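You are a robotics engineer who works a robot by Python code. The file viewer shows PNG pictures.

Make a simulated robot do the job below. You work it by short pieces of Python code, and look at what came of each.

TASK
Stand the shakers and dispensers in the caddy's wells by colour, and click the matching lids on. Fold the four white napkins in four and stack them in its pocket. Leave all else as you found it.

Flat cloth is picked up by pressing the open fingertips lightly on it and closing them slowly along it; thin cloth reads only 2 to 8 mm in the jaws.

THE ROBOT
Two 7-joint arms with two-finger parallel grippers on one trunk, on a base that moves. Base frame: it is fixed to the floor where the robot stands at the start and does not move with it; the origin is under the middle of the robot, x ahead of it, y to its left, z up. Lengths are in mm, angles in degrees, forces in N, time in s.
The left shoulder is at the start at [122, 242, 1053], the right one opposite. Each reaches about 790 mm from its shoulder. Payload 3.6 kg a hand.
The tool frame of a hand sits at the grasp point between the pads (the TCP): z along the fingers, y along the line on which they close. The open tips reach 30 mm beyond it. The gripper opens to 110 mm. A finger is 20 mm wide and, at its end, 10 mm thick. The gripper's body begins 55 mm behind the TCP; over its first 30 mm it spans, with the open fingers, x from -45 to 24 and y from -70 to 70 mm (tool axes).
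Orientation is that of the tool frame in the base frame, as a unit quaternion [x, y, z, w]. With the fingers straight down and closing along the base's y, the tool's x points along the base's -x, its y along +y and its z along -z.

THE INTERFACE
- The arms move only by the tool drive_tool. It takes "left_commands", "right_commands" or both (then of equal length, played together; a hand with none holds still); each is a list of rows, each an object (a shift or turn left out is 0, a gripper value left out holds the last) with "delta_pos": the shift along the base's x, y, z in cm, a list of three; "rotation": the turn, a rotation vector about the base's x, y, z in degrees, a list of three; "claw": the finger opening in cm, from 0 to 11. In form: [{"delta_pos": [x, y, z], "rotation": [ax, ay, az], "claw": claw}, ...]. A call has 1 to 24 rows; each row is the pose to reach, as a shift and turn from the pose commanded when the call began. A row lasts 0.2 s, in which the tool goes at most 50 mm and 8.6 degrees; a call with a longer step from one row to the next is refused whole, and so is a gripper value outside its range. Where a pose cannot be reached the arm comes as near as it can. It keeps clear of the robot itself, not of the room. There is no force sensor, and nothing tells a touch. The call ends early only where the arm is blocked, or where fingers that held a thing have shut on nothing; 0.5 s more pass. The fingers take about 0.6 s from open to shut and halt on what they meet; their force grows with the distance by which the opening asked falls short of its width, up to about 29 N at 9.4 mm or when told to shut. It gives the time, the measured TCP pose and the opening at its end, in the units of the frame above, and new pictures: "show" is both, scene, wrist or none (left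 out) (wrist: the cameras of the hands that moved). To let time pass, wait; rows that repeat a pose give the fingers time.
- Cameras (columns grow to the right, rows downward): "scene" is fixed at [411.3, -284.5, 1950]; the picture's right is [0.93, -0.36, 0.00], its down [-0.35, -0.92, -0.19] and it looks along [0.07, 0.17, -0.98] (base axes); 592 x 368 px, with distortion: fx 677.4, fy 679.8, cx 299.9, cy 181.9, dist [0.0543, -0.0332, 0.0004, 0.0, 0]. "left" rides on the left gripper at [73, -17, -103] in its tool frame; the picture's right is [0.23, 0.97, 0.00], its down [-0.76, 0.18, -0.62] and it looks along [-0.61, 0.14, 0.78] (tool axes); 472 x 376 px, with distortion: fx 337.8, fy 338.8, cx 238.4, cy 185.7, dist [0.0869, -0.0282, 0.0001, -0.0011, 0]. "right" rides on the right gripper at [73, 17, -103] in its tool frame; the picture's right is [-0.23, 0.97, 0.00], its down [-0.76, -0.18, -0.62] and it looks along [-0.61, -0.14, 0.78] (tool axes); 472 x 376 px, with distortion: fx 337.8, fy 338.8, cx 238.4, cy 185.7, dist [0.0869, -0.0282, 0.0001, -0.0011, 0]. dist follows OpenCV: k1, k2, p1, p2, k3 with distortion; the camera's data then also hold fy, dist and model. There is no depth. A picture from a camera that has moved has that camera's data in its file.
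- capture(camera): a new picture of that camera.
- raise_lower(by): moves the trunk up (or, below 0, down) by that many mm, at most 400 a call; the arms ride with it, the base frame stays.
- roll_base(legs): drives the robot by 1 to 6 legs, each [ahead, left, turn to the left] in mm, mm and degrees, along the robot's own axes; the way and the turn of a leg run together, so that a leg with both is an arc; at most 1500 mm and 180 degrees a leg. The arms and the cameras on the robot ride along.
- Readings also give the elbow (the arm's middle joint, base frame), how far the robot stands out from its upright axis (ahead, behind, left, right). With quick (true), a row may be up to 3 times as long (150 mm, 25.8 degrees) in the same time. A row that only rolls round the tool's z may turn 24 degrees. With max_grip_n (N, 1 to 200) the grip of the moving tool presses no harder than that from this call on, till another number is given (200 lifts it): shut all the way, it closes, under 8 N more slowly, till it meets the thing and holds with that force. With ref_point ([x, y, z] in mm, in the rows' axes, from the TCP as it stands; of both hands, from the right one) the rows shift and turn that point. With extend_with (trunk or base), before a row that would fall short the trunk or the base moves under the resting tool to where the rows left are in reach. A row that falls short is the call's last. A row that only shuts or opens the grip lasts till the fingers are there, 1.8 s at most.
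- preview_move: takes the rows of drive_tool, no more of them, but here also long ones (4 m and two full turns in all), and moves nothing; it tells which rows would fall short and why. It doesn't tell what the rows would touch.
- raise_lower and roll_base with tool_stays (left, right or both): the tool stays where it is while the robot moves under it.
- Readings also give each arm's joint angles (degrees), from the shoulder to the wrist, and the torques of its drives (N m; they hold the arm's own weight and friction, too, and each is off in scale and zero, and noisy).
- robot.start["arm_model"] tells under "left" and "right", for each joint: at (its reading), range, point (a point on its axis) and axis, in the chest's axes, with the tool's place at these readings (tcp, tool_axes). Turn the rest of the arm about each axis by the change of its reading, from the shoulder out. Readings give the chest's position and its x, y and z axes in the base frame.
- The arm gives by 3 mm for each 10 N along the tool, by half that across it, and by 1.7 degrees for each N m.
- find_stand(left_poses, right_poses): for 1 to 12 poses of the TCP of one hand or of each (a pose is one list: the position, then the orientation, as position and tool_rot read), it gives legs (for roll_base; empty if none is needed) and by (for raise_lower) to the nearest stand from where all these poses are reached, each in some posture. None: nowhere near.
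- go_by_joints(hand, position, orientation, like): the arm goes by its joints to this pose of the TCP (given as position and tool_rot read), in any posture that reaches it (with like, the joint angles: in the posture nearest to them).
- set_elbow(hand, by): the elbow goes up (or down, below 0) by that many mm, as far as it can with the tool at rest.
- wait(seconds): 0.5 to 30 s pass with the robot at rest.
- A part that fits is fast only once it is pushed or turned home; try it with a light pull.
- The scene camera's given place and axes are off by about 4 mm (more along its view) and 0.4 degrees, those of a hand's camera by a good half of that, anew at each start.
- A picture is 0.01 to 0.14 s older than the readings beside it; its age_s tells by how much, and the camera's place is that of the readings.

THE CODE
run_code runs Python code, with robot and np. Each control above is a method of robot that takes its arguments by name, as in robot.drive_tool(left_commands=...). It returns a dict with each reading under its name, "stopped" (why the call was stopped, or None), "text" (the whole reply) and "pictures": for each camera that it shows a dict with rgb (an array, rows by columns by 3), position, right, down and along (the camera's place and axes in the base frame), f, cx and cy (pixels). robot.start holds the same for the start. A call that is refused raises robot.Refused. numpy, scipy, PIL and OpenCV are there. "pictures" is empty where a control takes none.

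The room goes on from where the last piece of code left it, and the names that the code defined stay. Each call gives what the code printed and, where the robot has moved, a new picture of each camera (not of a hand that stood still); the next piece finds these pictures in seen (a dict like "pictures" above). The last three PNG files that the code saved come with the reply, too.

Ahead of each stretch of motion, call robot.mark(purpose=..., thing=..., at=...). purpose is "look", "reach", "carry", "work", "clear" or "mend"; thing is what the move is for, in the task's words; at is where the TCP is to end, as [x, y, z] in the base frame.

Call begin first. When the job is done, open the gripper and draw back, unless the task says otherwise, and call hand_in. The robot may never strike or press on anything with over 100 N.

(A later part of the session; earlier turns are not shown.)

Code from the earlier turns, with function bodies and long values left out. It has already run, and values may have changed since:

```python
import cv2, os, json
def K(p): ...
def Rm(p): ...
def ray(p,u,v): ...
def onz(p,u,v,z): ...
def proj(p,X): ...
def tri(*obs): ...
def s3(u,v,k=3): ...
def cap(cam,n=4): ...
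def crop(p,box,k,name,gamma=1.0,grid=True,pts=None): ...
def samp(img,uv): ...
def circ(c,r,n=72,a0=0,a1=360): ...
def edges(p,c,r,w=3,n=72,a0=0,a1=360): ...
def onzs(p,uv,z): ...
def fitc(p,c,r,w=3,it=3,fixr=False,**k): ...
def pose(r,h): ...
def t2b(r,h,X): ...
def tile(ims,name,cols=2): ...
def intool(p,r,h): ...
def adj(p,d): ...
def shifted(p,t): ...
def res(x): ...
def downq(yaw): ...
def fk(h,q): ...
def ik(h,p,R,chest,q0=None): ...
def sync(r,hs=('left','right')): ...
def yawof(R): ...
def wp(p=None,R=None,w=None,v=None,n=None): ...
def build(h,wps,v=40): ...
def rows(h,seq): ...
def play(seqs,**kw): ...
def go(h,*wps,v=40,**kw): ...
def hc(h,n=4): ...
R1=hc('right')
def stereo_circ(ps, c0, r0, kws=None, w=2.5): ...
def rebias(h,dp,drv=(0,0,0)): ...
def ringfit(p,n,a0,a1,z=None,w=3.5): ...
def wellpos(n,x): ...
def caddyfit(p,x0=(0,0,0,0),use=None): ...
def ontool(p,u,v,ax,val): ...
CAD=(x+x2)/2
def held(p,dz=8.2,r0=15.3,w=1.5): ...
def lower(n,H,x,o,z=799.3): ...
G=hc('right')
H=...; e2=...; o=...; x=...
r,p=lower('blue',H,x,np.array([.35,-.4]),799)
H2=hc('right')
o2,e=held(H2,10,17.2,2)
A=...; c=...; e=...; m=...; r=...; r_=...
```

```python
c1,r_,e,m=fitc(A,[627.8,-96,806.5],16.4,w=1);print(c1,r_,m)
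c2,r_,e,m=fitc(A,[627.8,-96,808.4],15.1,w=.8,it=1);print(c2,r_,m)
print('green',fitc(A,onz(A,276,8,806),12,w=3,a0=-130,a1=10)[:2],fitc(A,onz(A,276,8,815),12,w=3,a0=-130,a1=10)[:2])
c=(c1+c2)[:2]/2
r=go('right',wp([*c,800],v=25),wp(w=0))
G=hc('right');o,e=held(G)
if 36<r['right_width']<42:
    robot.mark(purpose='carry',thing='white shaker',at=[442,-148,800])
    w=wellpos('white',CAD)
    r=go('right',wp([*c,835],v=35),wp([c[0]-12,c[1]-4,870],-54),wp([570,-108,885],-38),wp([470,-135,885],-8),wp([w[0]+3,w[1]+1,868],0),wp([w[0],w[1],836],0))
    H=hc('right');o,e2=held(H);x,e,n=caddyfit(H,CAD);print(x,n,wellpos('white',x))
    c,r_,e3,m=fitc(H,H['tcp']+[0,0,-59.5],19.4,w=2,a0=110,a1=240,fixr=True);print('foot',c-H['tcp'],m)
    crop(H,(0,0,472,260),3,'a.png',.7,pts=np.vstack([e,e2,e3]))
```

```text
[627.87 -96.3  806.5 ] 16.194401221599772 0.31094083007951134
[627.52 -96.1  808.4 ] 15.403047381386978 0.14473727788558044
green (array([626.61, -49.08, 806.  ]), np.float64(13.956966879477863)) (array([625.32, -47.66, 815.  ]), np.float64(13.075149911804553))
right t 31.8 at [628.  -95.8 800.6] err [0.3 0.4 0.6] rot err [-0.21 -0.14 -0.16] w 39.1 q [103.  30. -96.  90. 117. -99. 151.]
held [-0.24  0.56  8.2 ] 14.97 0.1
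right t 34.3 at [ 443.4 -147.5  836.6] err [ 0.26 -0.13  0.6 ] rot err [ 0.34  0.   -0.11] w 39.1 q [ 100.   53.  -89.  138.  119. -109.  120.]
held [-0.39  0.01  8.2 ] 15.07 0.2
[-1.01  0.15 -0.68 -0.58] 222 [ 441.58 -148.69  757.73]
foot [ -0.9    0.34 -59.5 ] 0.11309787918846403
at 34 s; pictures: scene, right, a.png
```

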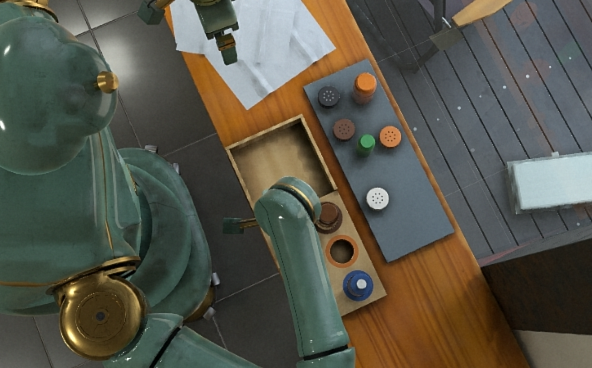

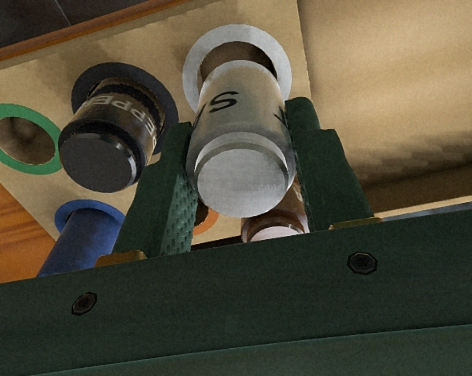

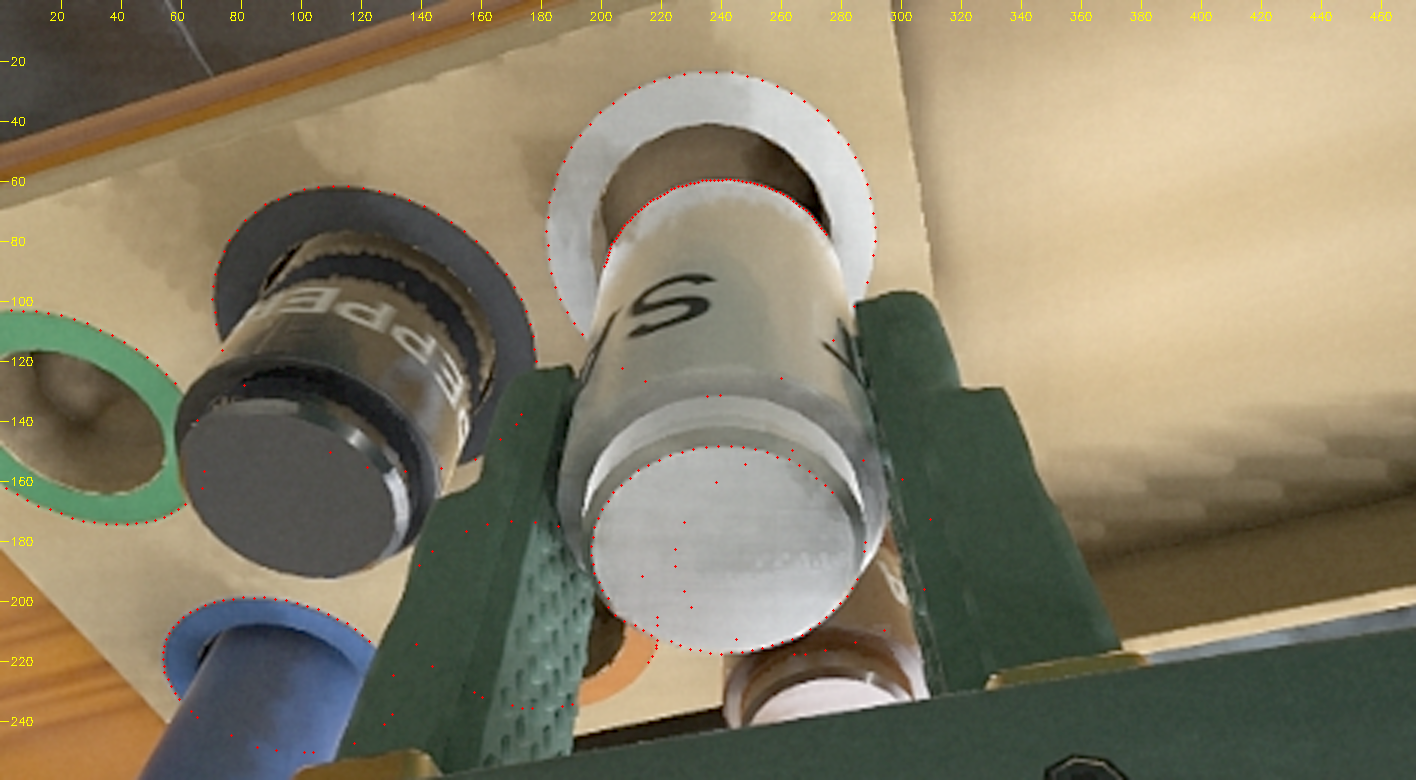

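```python
r,p=lower('white',H,x,np.array([-.6,.25]),799)
H2=hc('right');o2,e=held(H2);crop(H2,(100,0,400,260),2,'b.png',.7,pts=e)
if abs(o2[0]-o[0])<1 and r['right_position'][2]<801.5:
    robot.mark(purpose='clear',thing='white shaker',at=[*p,855])
    r=go('right',wp(w=50),wp([*p,855],v=30))
    robot.mark(purpose='reach',thing='green dispenser',at=[627,-50,800])
    r=go('right',wp([475,-130,862]),wp([605,-61,862],0,46,v=45),wp([627.5,-50,853]))
    A=hc('right')
    c,r_,e2,m=fitc(A,[627.5,-50,741],14.5,w=3,a0=110,a1=240,fixr=True);print('foot',c,r_,m)
    crop(A,(100,0,400,260),4,'a.png',.7,pts=e2)
```

```text
shift [-1.22 -1.44]
right t 35.3 at [ 442.  -148.4  801.1] err [0.08 0.41 2.1 ] rot err [ 0.46  0.   -0.11] w 39.1 q [  94.   53.  -91.  137.  111. -106.  118.]
held [-0.4  -0.02  8.2 ] 15.16 0.19
right t 36.6 at [ 441.8 -148.4  855.7] err [-0.12  0.41  0.7 ] rot err [ 0.34  0.   -0.11] w 50.0 q [ 103.   53.  -88.  138.  124. -111.  121.]
right t 38.3 at [627.4 -49.8 853.4] err [-0.1  0.2  0.4] rot err [-0.11 -0.11 -0.23] w 47.0 q [ 102.   23.  -85.   87.  123. -114.  102.]
foot [628.09 -49.77 741.  ] 14.5 0.10055158629003902
at 38 s; pictures: scene, right, b.png, a.png
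```

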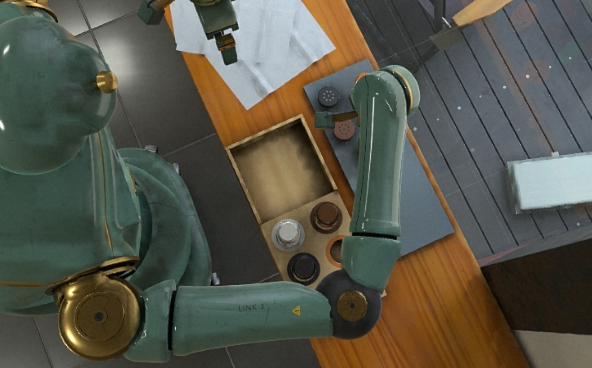

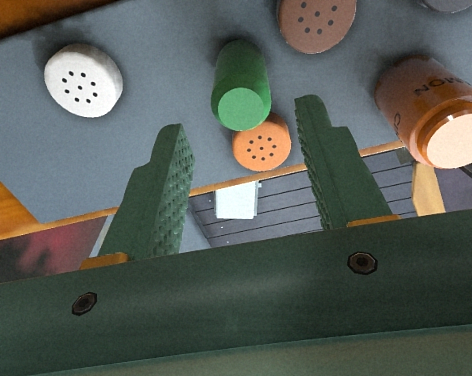

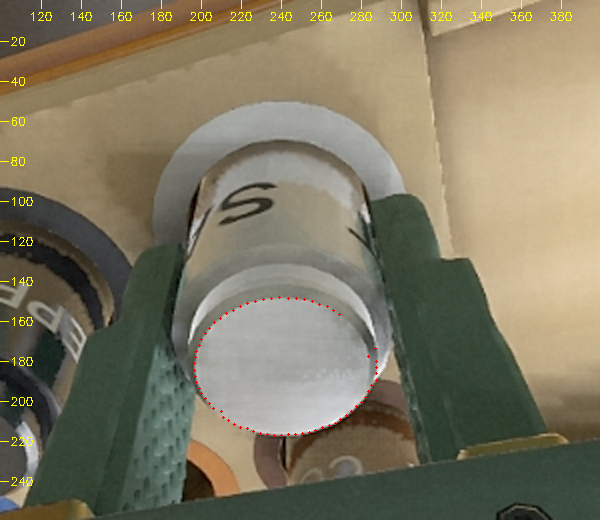

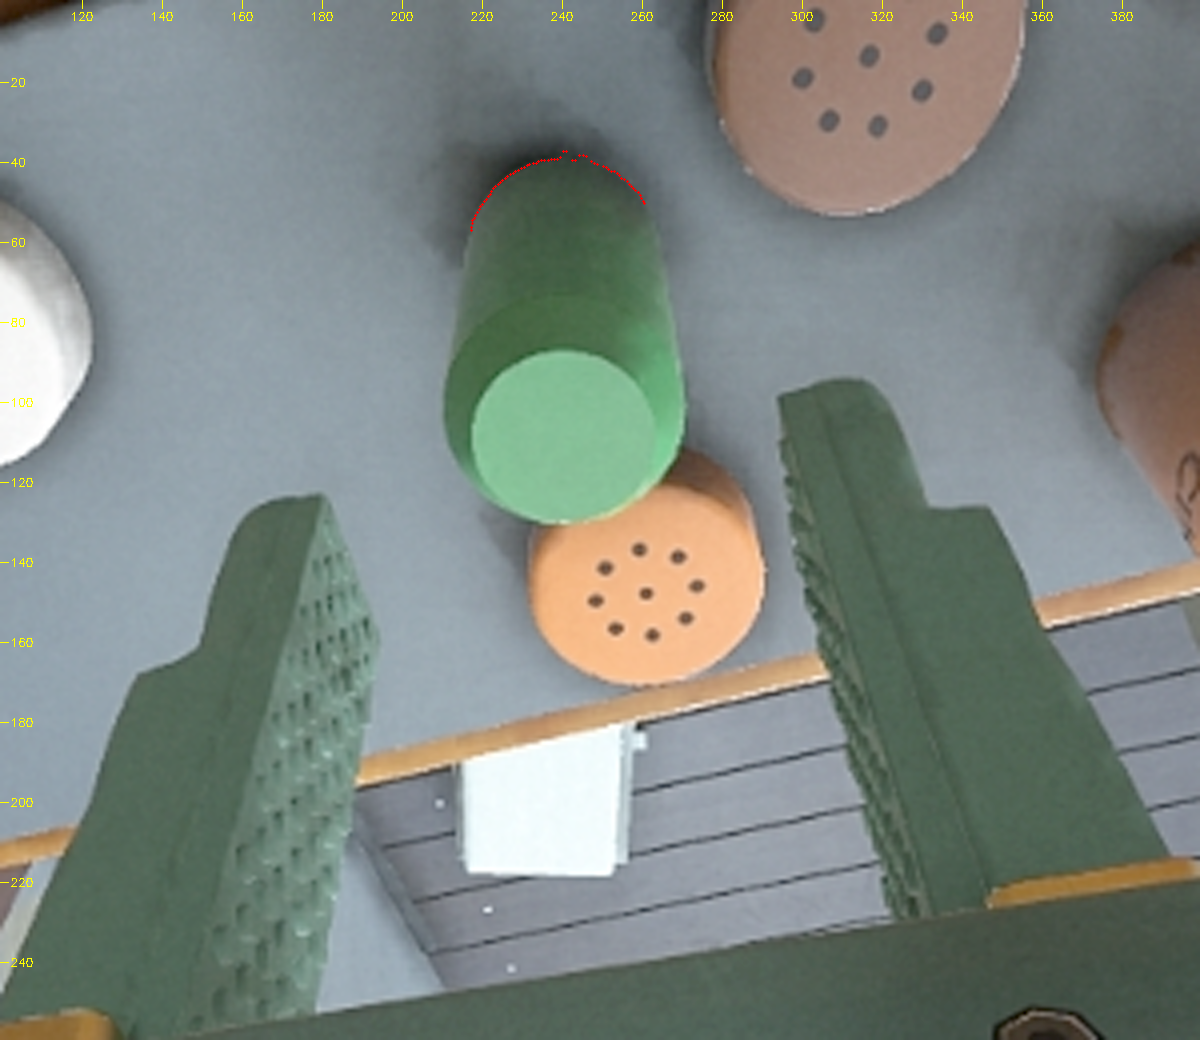

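```python
for z in (800,803,806): print(fitc(A,onz(A,240.3,108.5,z),11,w=1.5)[:2])
print('lids',onz(A,316.7,13.2,756),onz(A,261,147.6,756),onz(A,81,84,756))
Ag=A
c=np.array([628.2,-50.0])
r=go('right',wp([*c,798],v=28),wp(w=0))
G=hc('right')
if 26<r['right_width']<32:
    robot.mark(purpose='carry',thing='green dispenser',at=[450,-278,798])
    w=wellpos('green',CAD)+[1.5,.5,0]
    r=go('right',wp([*c,835],v=37),wp([c[0]-15,c[1]-18,870]),wp([580,-112,882]),wp([470,-255,882],v=46),wp([w[0]+2,w[1]+2,865],0),wp([w[0],w[1],833],0))
    H=hc('right');o,e2=held(H,5,11);x,e,n=caddyfit(H,CAD);print(x,n,wellpos('green',x))
    c,r_,e3,m=fitc(H,H['tcp']+[0,0,-57.5],14.5,w=2,a0=110,a1=240,fixr=True);print('foot',c-H['tcp'],m)
    crop(H,(0,0,472,260),3,'a.png',.7,pts=np.vstack([e,e2,e3]))
```

```text
(array([629.37, -50.27, 800.  ]), np.float64(11.288507517160808))
(array([627.94, -49.94, 803.  ]), np.float64(11.073078046519479))
(array([626.51, -49.61, 806.  ]), np.float64(10.853943011034627))
lids [607.23  -4.16 756.  ] [680.68 -47.67 756.  ] [ 613.61 -142.84  756.  ]
right t 39.5 at [628.3 -49.7 798.4] err [0.1 0.3 0.4] rot err [ 0.    0.   -0.11] w 28.8 q [  95.   22.  -85.   86.  114. -109.   98.]
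right t 42.2 at [ 450.9 -277.2  833.2] err [-0.36 -0.08  0.2 ] rot err [ 0.23 -0.23 -0.11] w 28.8 q [  96.   79.  -85.  135.  118. -106.   90.]
held [-0.5  -0.23  5.  ] 11.04 0.06
[ 1.82  1.8   1.49 -0.67] 220 [ 451.34 -277.21  759.9 ]
foot [  0.21   0.03 -57.5 ] 0.12347582370662025
at 42 s; pictures: scene, right, a.png
```

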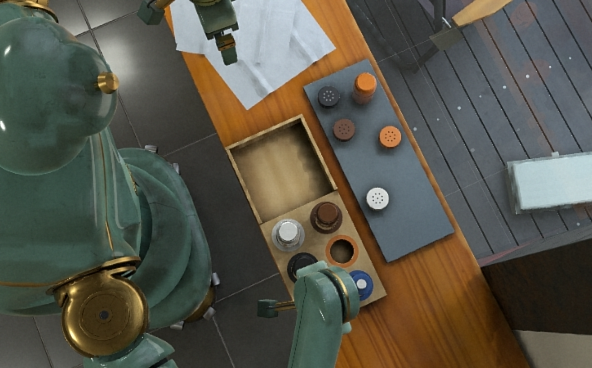

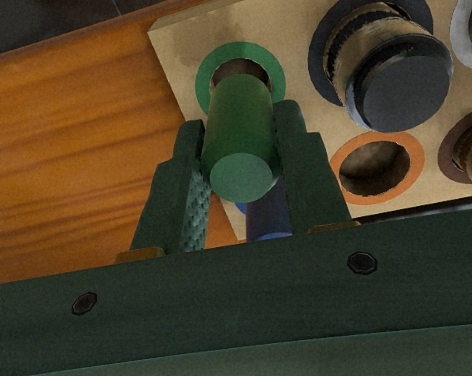

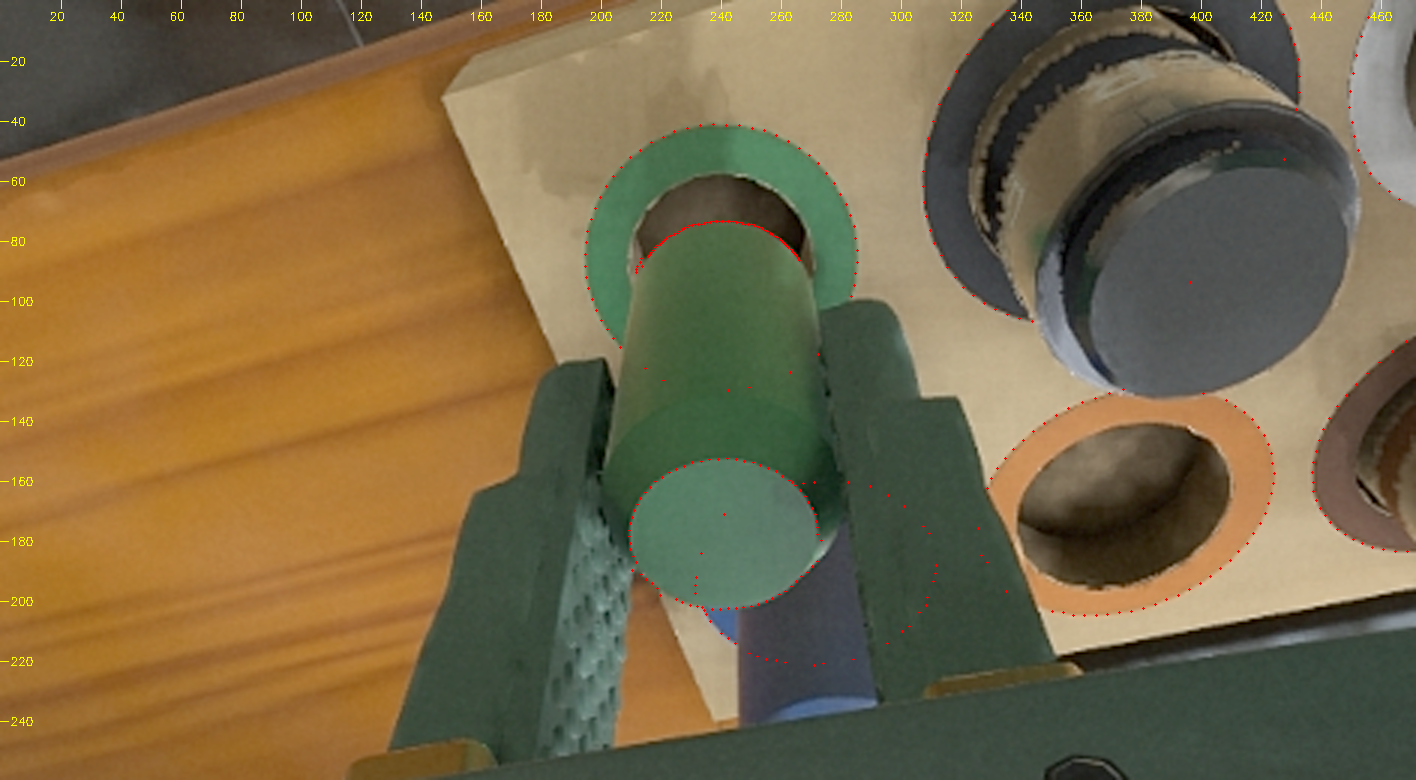

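```python
r,p=lower('green',H,x,np.array([0,0]),798)
H2=hc('right');o2,e=held(H2,5,11);crop(H2,(100,0,400,260),2,'b.png',.7,pts=e)
if abs(o2[0]-o[0])<1 and r['right_position'][2]<800.5:
    robot.mark(purpose='clear',thing='green dispenser',at=[*p,860])
    r=go('right',wp(w=43),wp([*p,860],v=31))
    robot.mark(purpose='reach',thing='orange shaker',at=[667,49,800])
    r=go('right',wp([470,-245,872]),wp([652,27,866],0,54,v=46),wp([667,49.5,850]))
    A=hc('right')
    c,r_,e,m=fitc(A,[667,49.5,808.4],15.2,w=3);print(c,r_,m)
    crop(A,(0,0,472,260),3,'a.png',.7,pts=e)
```

```text
shift [ 0.44 -0.01]
right t 43.4 at [ 451.8 -277.   798.4] err [0.11 0.12 0.4 ] rot err [ 0.34 -0.23 -0.11] w 28.8 q [  90.   78.  -87.  134.  110. -100.   87.]
held [-0.47 -0.08  5.  ] 11.01 0.06
right t 44.8 at [ 452.1 -276.9  860.5] err [0.41 0.22 0.5 ] rot err [-0.11  0.   -0.23] w 42.8 q [  99.   78.  -82.  135.  126. -112.   93.]
right t 47.4 at [666.8  49.6 850.3] err [-0.2  0.1  0.3] rot err [ 0.23 -0.11 -0.23] w 52.8 q [ 102.    1.  -84.   60.  120. -113.   96.]
[667.22  49.36 808.4 ] 15.235971221863695 0.11399255434947708
at 47 s; pictures: scene, right, b.png, a.png
```

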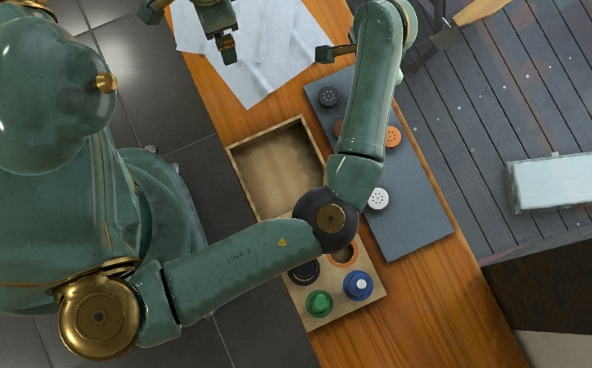

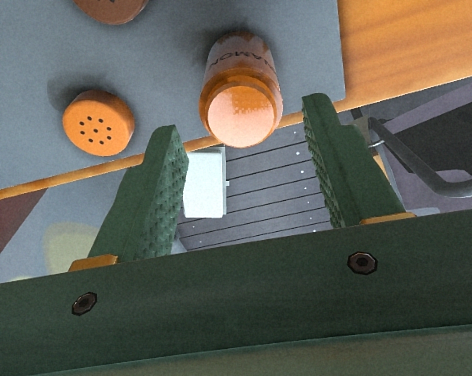

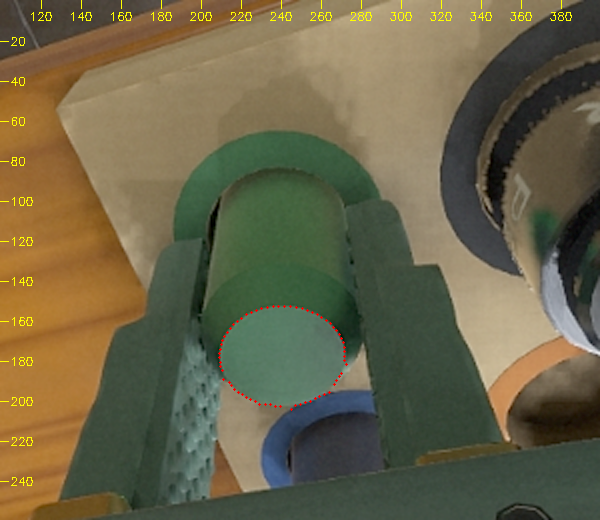

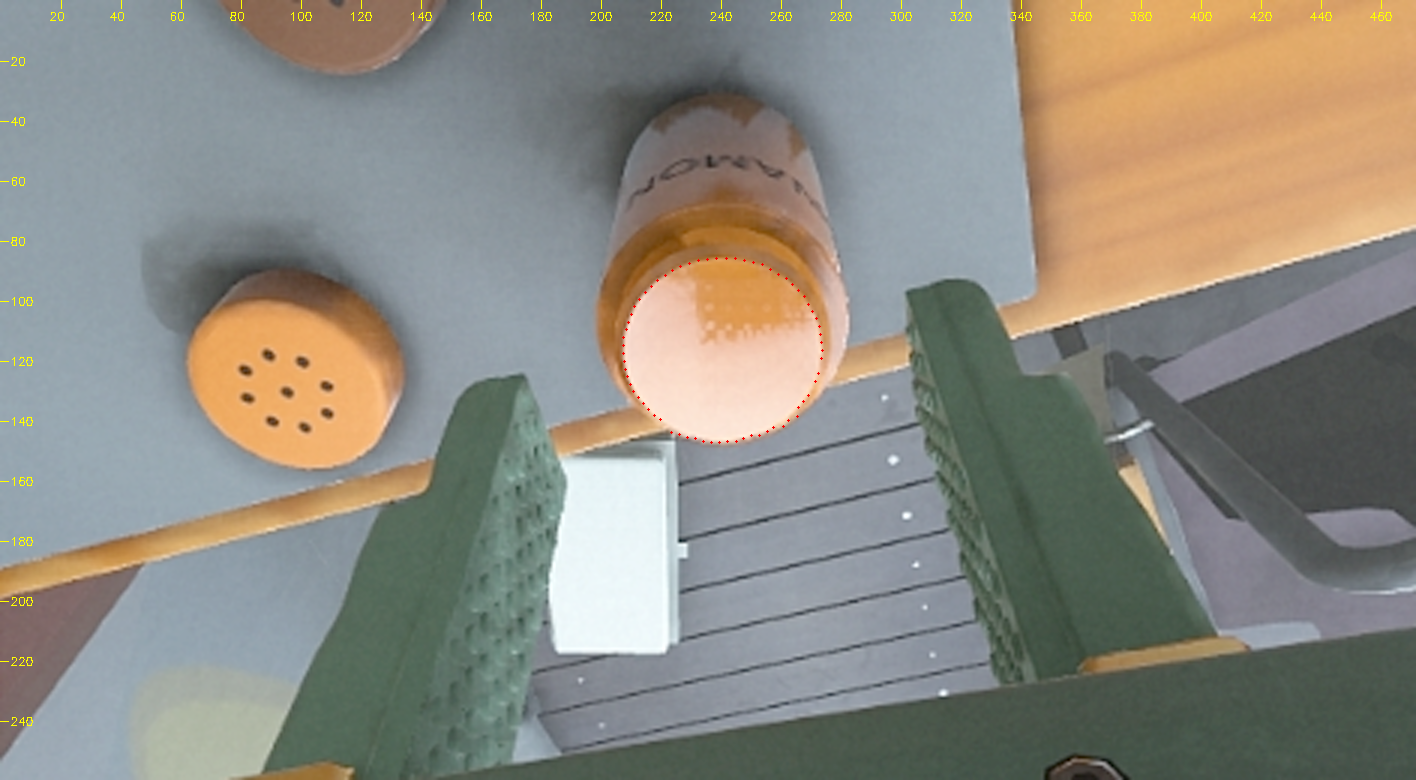

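```python
Ao=A
print('or lid',tri((Ao,95.2,130),(Ag,261,147.6)))
c=c[:2]
r=go('right',wp([*c,800],v=25),wp(w=0))
G=hc('right');o,e=held(G)
if 36<r['right_width']<42:
    robot.mark(purpose='carry',thing='orange shaker',at=[521,-209,800])
    w=wellpos('orange',CAD)+[1,0,0]
    r=go('right',wp([*c,828],v=30),wp([658,22,852]),wp([590,-160,855],v=48),wp([560,-200,852]),wp([w[0],w[1],836],0,v=25))
    H=hc('right');o,e2=held(H);x,e,n=caddyfit(H,CAD);print(x,n,wellpos('orange',x))
    c,r_,e3,m=fitc(H,H['tcp']+[0,0,-59.5],19.4,w=2,a0=110,a1=240,fixr=True);print('foot',c-H['tcp'],m)
    crop(H,(0,0,472,260),3,'a.png',.7,pts=np.vstack([e,e2,e3]))
```

```text
or lid (array([680.4, -47.7, 756.8]), [0.2, 0.2])
right t 49.4 at [667.9  49.4 799.7] err [ 0.68  0.04 -0.3 ] rot err [ 0.23  0.   -0.11] w 39.1 q [  96.    1.  -84.   58.  113. -108.   91.]
held [-0.2  -0.11  8.2 ] 15.71 0.19
right t 52.1 at [ 521.4 -208.1  836.1] err [0.06 0.59 0.1 ] rot err [ 0.34  0.11 -0.11] w 39.1 q [  96.   58.  -82.  121.  121. -111.   99.]
held [-0.19 -0.49  8.2 ] 15.45 0.15
[ 1.27  2.01 -0.72 -0.68] 154 [ 521.25 -207.97  757.69]
foot [ -0.9   -0.14 -59.5 ] 0.17286438396599912
at 52 s; pictures: scene, right, a.png
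```

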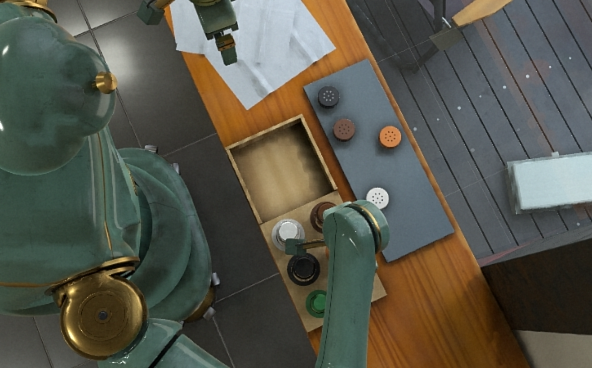

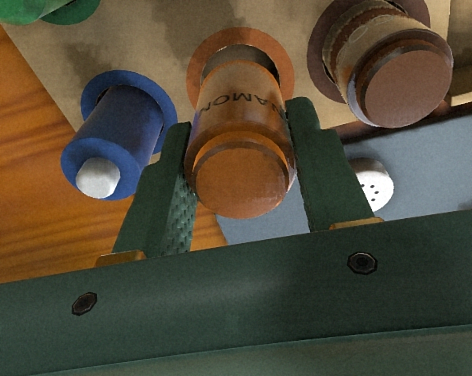

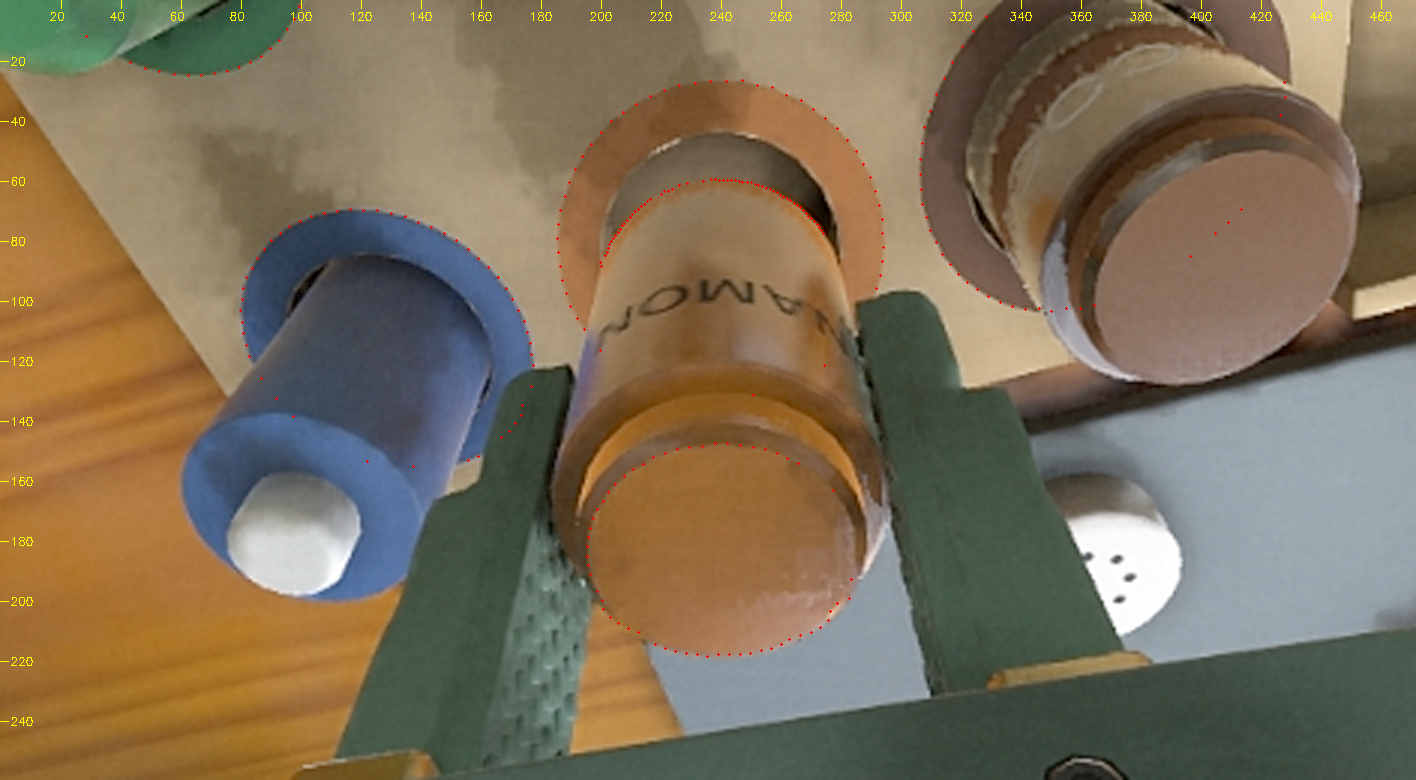

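```python
r,p=lower('orange',H,x,np.array([-.6,-.2]),798.5)
H2=hc('right');o2,e=held(H2);crop(H2,(100,0,400,260),2,'b.png',.7,pts=e)
SH={'orange':p.copy()}
if abs(o2[0]-o[0])<1 and r['right_position'][2]<801.5:
    robot.mark(purpose='clear',thing='orange shaker',at=[*p,850])
    r=go('right',wp(w=50),wp([*p,850],v=28))
    robot.mark(purpose='reach',thing='white lid',at=[614,-144,774])
    r=go('right',wp([560,-190,852]),wp([600,-155,835],0,56),wp([614.5,-144,805]))
    A=hc('right')
    c,r_,e,m=fitc(A,[614.5,-144,756],19.4,w=2.5);print(c,r_,m)
    crop(A,(140,0,340,200),5,'a.png',.9,pts=e)
```

```text
shift [0.45 0.33]
right t 53.2 at [ 522.1 -208.4  798.8] err [ 0.31 -0.04  0.3 ] rot err [ 0.34  0.11 -0.11] w 39.1 q [  90.   58.  -83.  120.  113. -107.   96.]
held [-0.02 -0.65  8.2 ] 15.54 0.17
right t 54.5 at [ 522.1 -208.3  849.9] err [ 0.31  0.06 -0.1 ] rot err [ 0.34  0.   -0.11] w 50.1 q [  98.   58.  -83.  122.  123. -113.  100.]
right t 56.0 at [ 615.1 -143.5  805.2] err [0.6 0.5 0.2] rot err [0.   0.23 0.  ] w 56.4 q [  93.   38.  -82.   96.  116. -111.   93.]
[ 615.65 -143.2   756.  ] 19.81053504809131 0.09169888278129257
at 56 s; pictures: scene, right, b.png, a.png
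```

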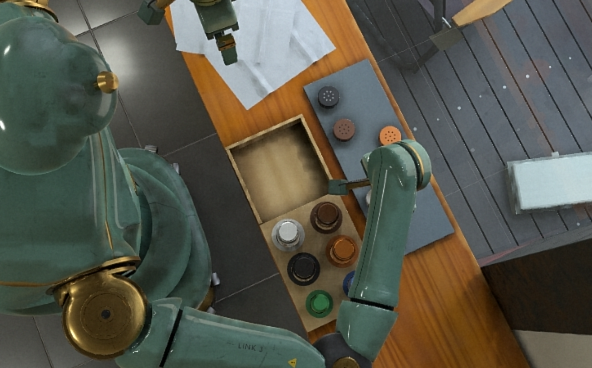

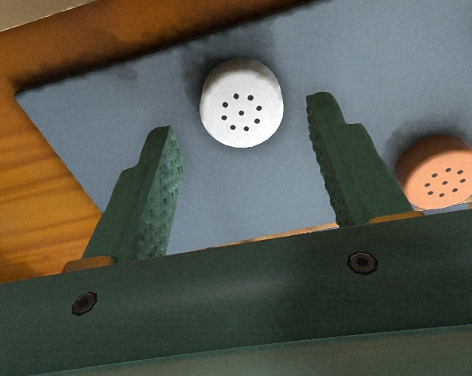

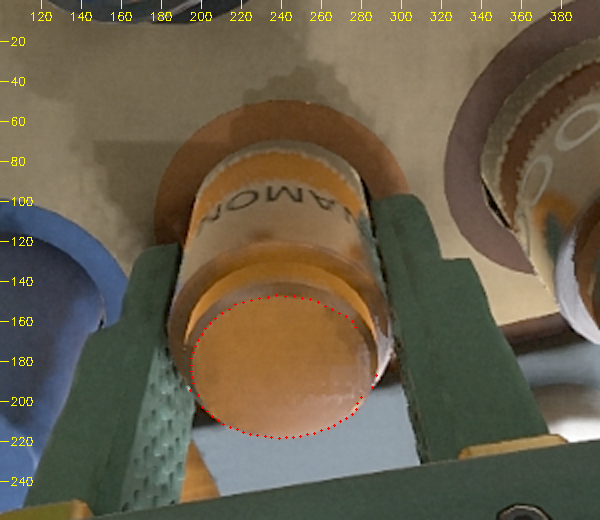

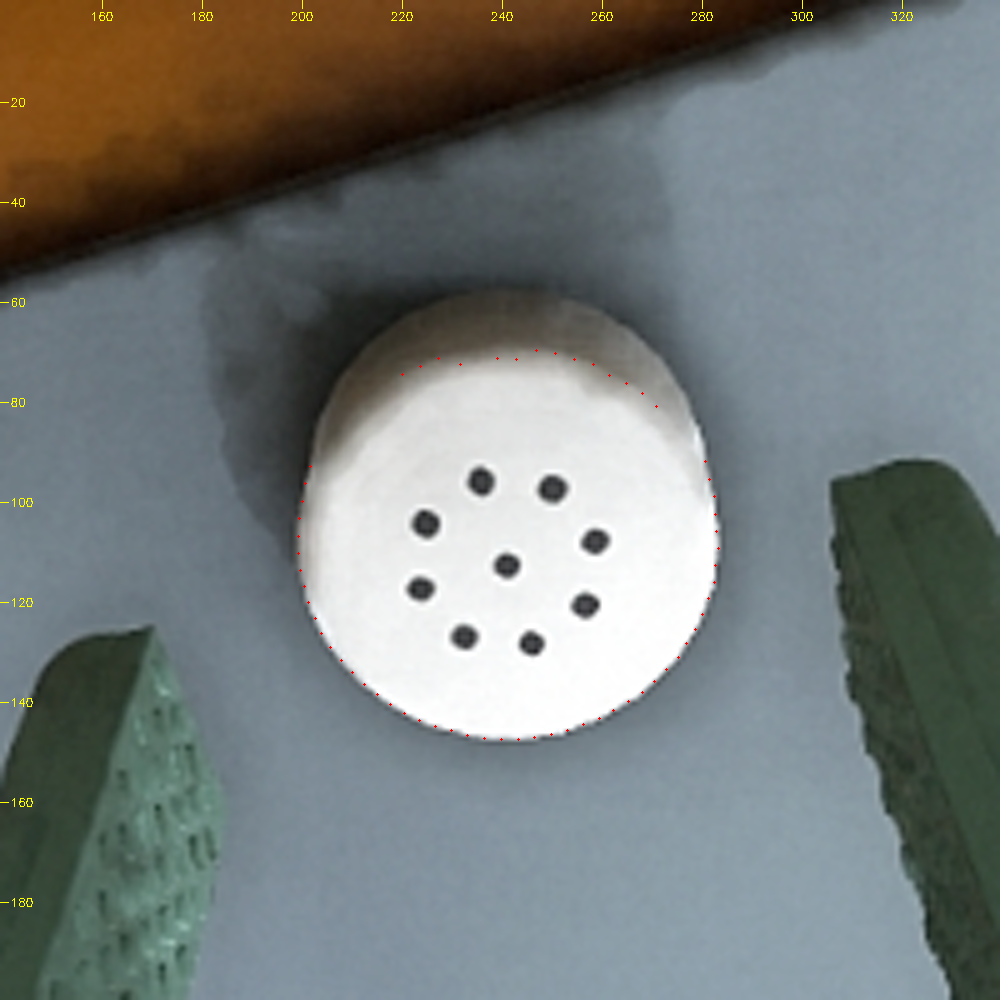

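```python
def holes(p,c,rad=8.7,dark=True):
    # rectified top view around c, find the nine holes
    g=np.arange(-14,14.01,.2);X,Y=np.meshgrid(g,g);P3=np.c_[c[0]+X.ravel(),c[1]+Y.ravel(),np.full(X.size,c[2])]
    I=samp(p['rgb'],proj(p,P3)).mean(1).reshape(X.shape)
    from scipy.ndimage import gaussian_filter,maximum_filter
    d=gaussian_filter(I,4)-gaussian_filter(I,9); d=-d if dark else d
    mx=(d==maximum_filter(d,21))&(np.hypot(X,Y)<12.5); ii=np.argwhere(mx); ii=ii[np.argsort(-d[mx])][:9]; pts=[]
    for i,j in ii:
        w=np.clip(d-.4*d[i,j],0,None)*(np.hypot(X-X[i,j],Y-Y[i,j])<2.2); pts.append([(w*X).sum()/w.sum()+c[0],(w*Y).sum()/w.sum()+c[1]])
    pts=np.array(pts);m=pts.mean(0);rr=np.sort(np.linalg.norm(pts-m,axis=1))
    return np.r_[m,c[2]],rr[1:].mean(),rr[1:].std(),proj(p,np.c_[pts,np.full(len(pts),c[2])])
print(tri((A,241,112.4),(R1,314.8,78.6)))
c,rr,sd,uv=holes(A,onz(A,241,112.4,756));print(c,rr,sd)
print('R1',holes(R1,onz(R1,314.8,78.6,756))[:3],'Ao',holes(Ao,onz(Ao,95.2,130,756))[:3],'Ag',holes(Ag,onz(Ag,261,147.6,756))[:3])
for z in (738,741,744): print(z,fitc(A,[c[0],c[1],z],19.5,w=2,a0=115,a1=235,fixr=True)[0])
```

```text
(array([ 618.4, -143.8,  751.5]), [0.1, 0.1])
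[ 616.21 -143.43  756.  ] 8.687913438520138 0.016783827359354145
R1 (array([ 616.62, -144.45,  756.  ]), np.float64(8.590978173064185), np.float64(0.06830621251042311)) Ao (array([681.22, -48.36, 756.  ]), np.float64(8.714399439845494), np.float64(0.02080391653654142)) Ag (array([680.94, -47.65, 756.  ]), np.float64(8.693887048441717), np.float64(0.023229299489533714))
738 [ 615.94 -143.38  738.  ]
741 [ 615.07 -143.15  741.  ]
744 [ 614.22 -142.92  744.  ]
at 56 s; pictures: none, as the robot has not moved
```

```python
def lidheld(p,dark=True,dz=-17.5):
    t=p['tcp'];c,rr,sd,uv=holes(p,t+[0,0,dz],dark=dark)
    # scale of the hole ring (8.7 mm) gives the depth
    o=np.array(p['position']);c2=o+(c-o)*8.7/rr
    print('lid in hand',c-t,'ring',round(rr,2),round(sd,2),'by scale',c2-t);return c-t,c2-t,uv
r=go('right',wp([615.7,-143.6,773.5],v=16),wp(w=0))
G=hc('right');o,o_,uv=lidheld(G)
if 36<r['right_width']<42:
    robot.mark(purpose='carry',thing='white lid',at=[442,-148,835])
    r=go('right',wp([615.7,-143.6,810],v=37),wp([600,-144,850]),wp([560,-145,866]),wp([480,-147,866]),wp([442,-148.6,862]))
    H=hc('right');o,o_,uv=lidheld(H)
    c,r_,e,m=fitc(H,[441.5,-148.6,807.5],15.2,w=2,a0=90,a1=270);print(c,r_,m)
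    crop(H,(60,0,420,240),4,'a.png',.8,pts=np.vstack([e,uv]))
```

```text
right t 57.5 at [ 615.9 -143.1  773.9] err [0.2 0.5 0.4] rot err [0.11 0.   0.  ] w 39.1 q [  89.   37.  -82.   94.  110. -108.   91.]
lid in hand [  0.21  -0.1  -17.5 ] ring 8.73 0.02 by scale [ -0.01  -0.05 -17.13]
right t 59.8 at [ 442.4 -148.6  862.4] err [0.4 0.  0.4] rot err [ 0.34  0.   -0.23] w 39.1 q [ 103.   53.  -87.  138.  126. -112.  121.]
lid in hand [  0.21  -0.41 -17.5 ] ring 8.7 0.03 by scale [  0.19  -0.41 -17.47]
[ 442.74 -148.95  807.5 ] 17.315864805242295 0.2508169922225445
at 60 s; pictures: scene, right, a.png
```

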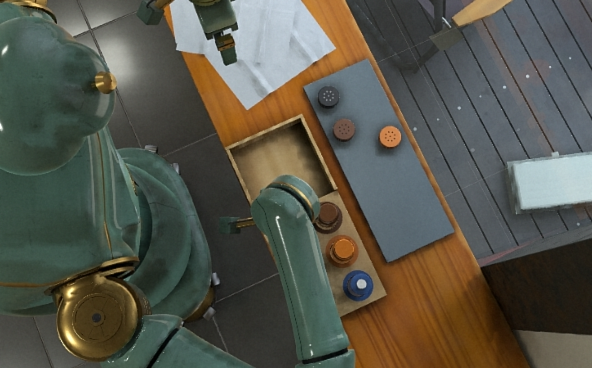

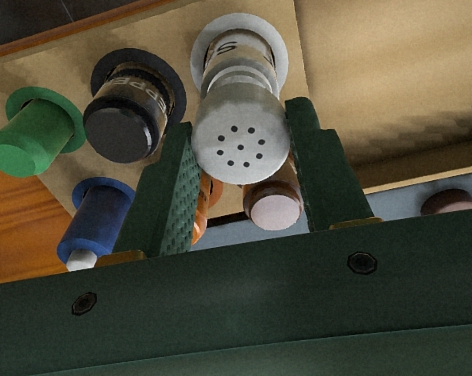

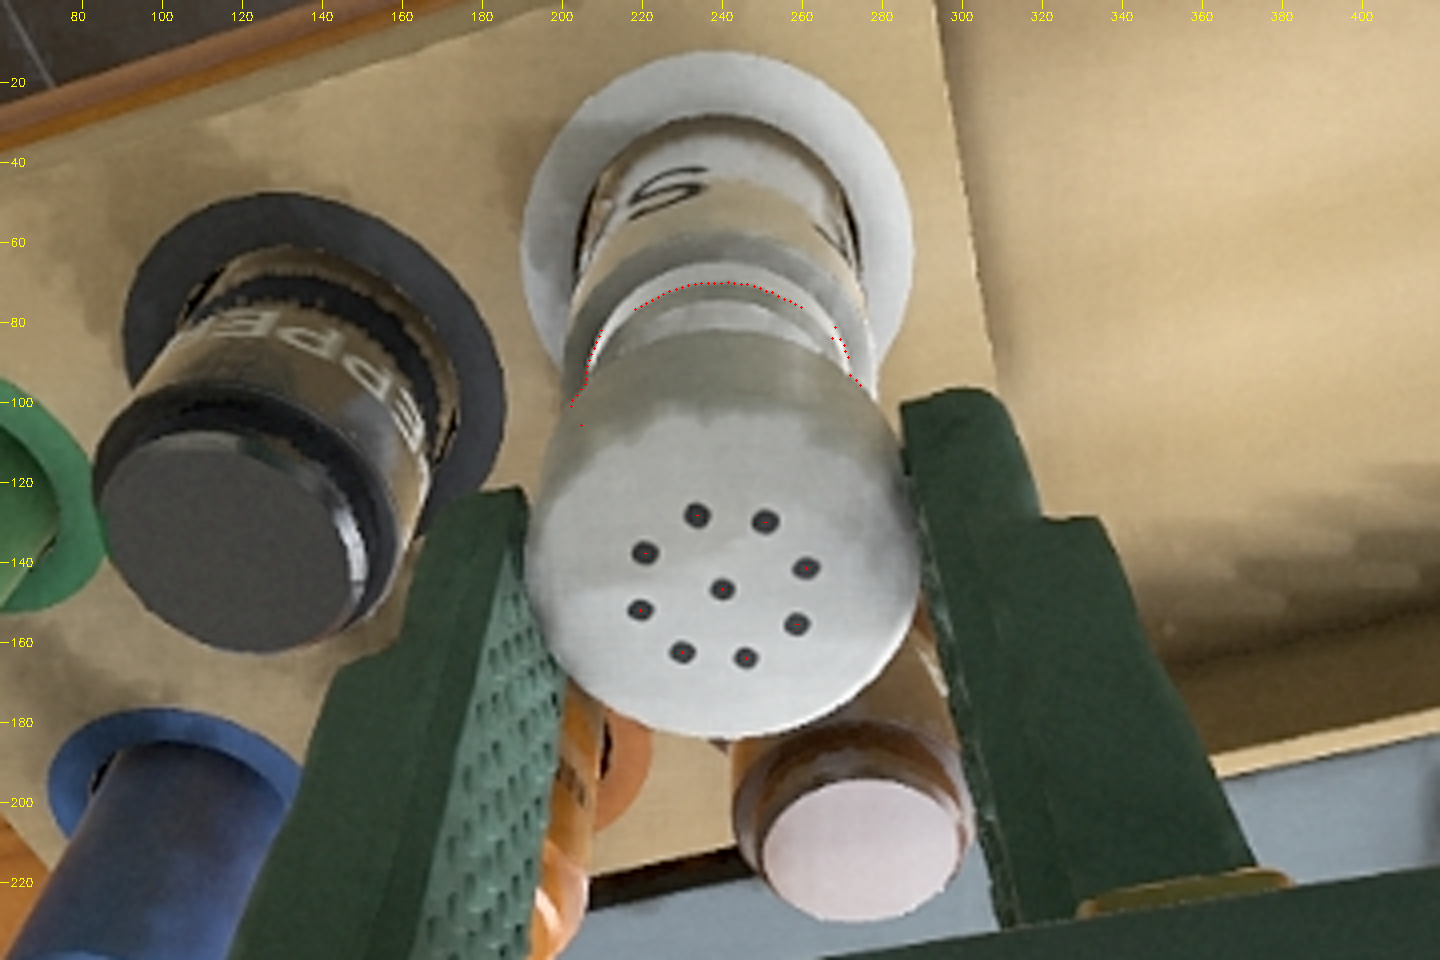

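```python
def neck(H,n):
    x,e,k=caddyfit(H,CAD);w=wellpos(n,x);zt=w[2]+50
    c1,_,e1,m1=fitc(H,[w[0],w[1],zt-2],16.5,w=.9,it=1,fixr=True,a0=120,a1=235)
    c2,_,e2,m2=fitc(H,[w[0],w[1],zt],15.15,w=.9,it=1,fixr=True,a0=125,a1=230)
    print('well',w,k,'chamfer',c1,round(m1,2),len(e1),'top',c2,round(m2,2),len(e2));return w,c1,c2,np.vstack([e,e1,e2])
w,c1,c2,e=neck(H,'white')
print('black top',fitc(H,[446,-213,808],15.15,w=2)[:2],'brown',fitc(H,[516,-144,808],15.15,w=2)[:2])
crop(H,(180,0,300,120),8,'a.png',.9,pts=e)
```

```text
well [ 441.9  -148.58  757.24] 249 chamfer [ 442.6  -149.01  805.24] 0.11 57 top [ 442.62 -149.    807.24] 0.04 59
black top (array([ 444.85, -213.09,  808.  ]), np.float64(16.274349718462734)) brown (array([ 516.7 , -143.89,  808.  ]), np.float64(14.996167582047283))
at 60 s; pictures: a.png
```

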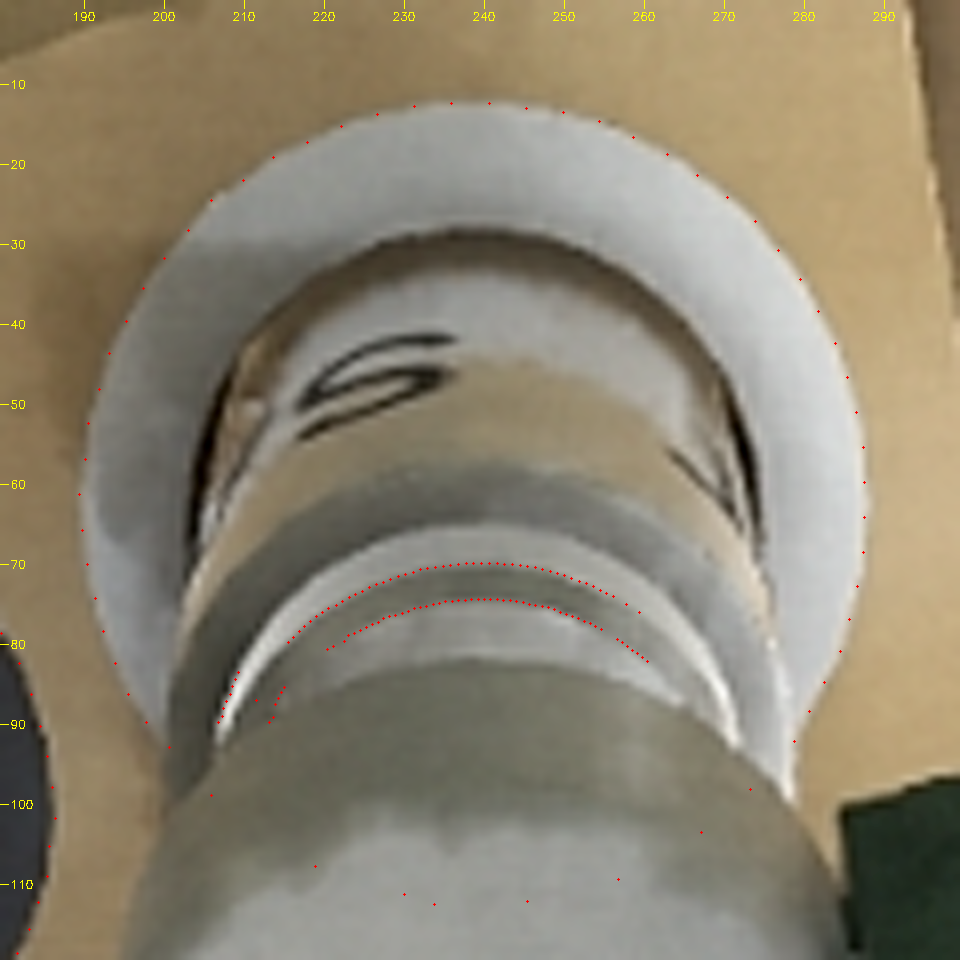

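```python
robot.mark(purpose='work',thing='white lid',at=[442,-148.6,828])
p=np.array([441.75,-148.5])
r=go('right',wp([*p,846],v=16),wp([*p,821],v=5))
print(r['right_joint torques'])
H2=hc('right');o,o_,uv=lidheld(H2);x,e,k=caddyfit(H2,CAD);print('well',wellpos('white',x),'lid top',H2['tcp']+o_)
crop(H2,(60,0,420,240),4,'a.png',.8,pts=uv)
```

```text
right t 61.7 at [ 442.4 -147.8  832.7] err [ 0.65  0.7  11.7 ] rot err [-0.23 -0.46 -0.11] w 39.1 q [  98.   53.  -89.  138.  118. -110.  121.]
[2.16, -1.03, -1.61, 0.23, 0.25, 0.54, 0.02]
lid in hand [  0.9   -0.47 -17.5 ] ring 8.76 0.01 by scale [  0.39  -0.36 -16.69]
well [ 441.84 -148.51  757.86] lid top [ 442.79 -148.16  816.01]
at 62 s; pictures: scene, right, a.png
```

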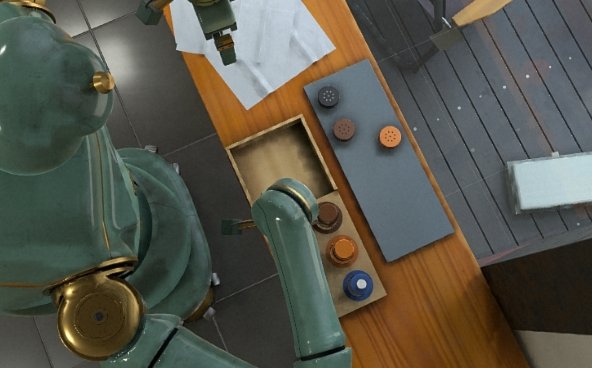

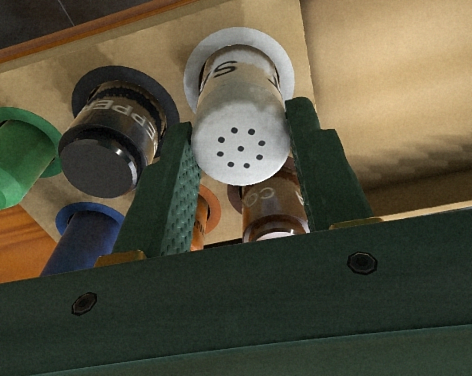

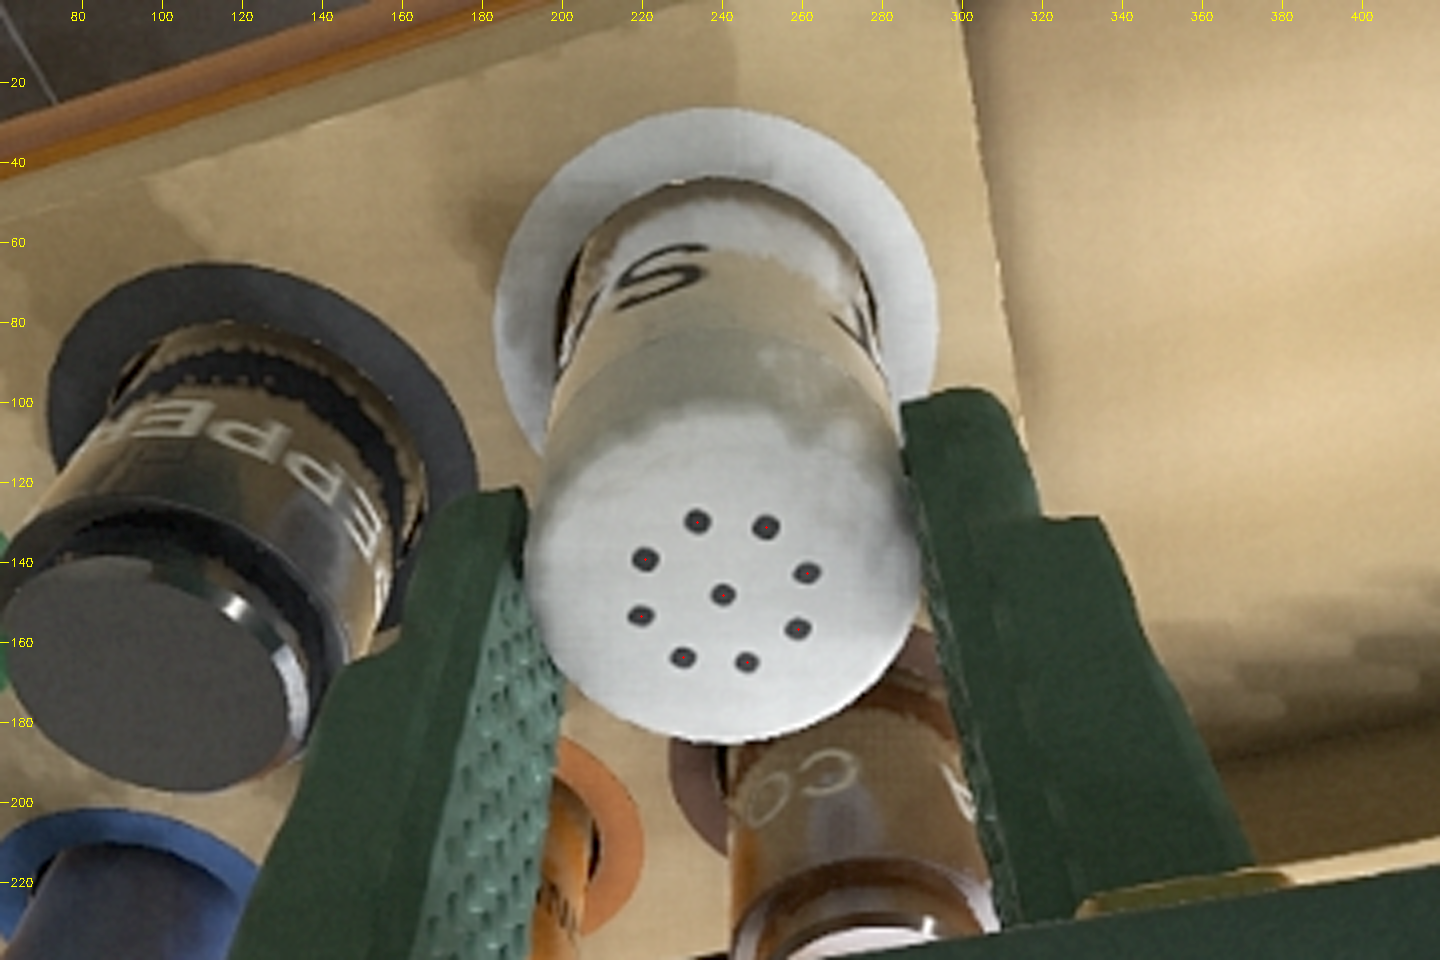

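```python
r=go('right',wp([*p,834],v=13),wp([*p,840],v=6))
H3=hc('right');o,o_,uv=lidheld(H3)
tile([crop(H2,(170,10,310,200),5,'/tmp/t.png',.9),crop(H3,(170,10,310,200),5,'/tmp/t.png',.9)],'a.png');os.remove('/tmp/t.png')
for z in (796,798,800,802): print(z,fitc(H,[442.6,-149,z],19.5,w=1.5,it=1,fixr=True,a0=125,a1=230)[0])
```

```text
right t 62.4 at [ 441.7 -147.7  840.4] err [-0.05  0.8   0.4 ] rot err [ 0.   -0.23 -0.11] w 39.1 q [ 100.   53.  -88.  138.  120. -110.  121.]
lid in hand [  0.78  -0.66 -17.5 ] ring 8.74 0.03 by scale [  0.48  -0.59 -17.01]
796 [ 442.95 -149.7   796.  ]
798 [ 442.37 -149.51  798.  ]
800 [ 441.81 -149.31  800.  ]
802 [ 441.39 -149.21  802.  ]
at 62 s; pictures: scene, right, a.png
```

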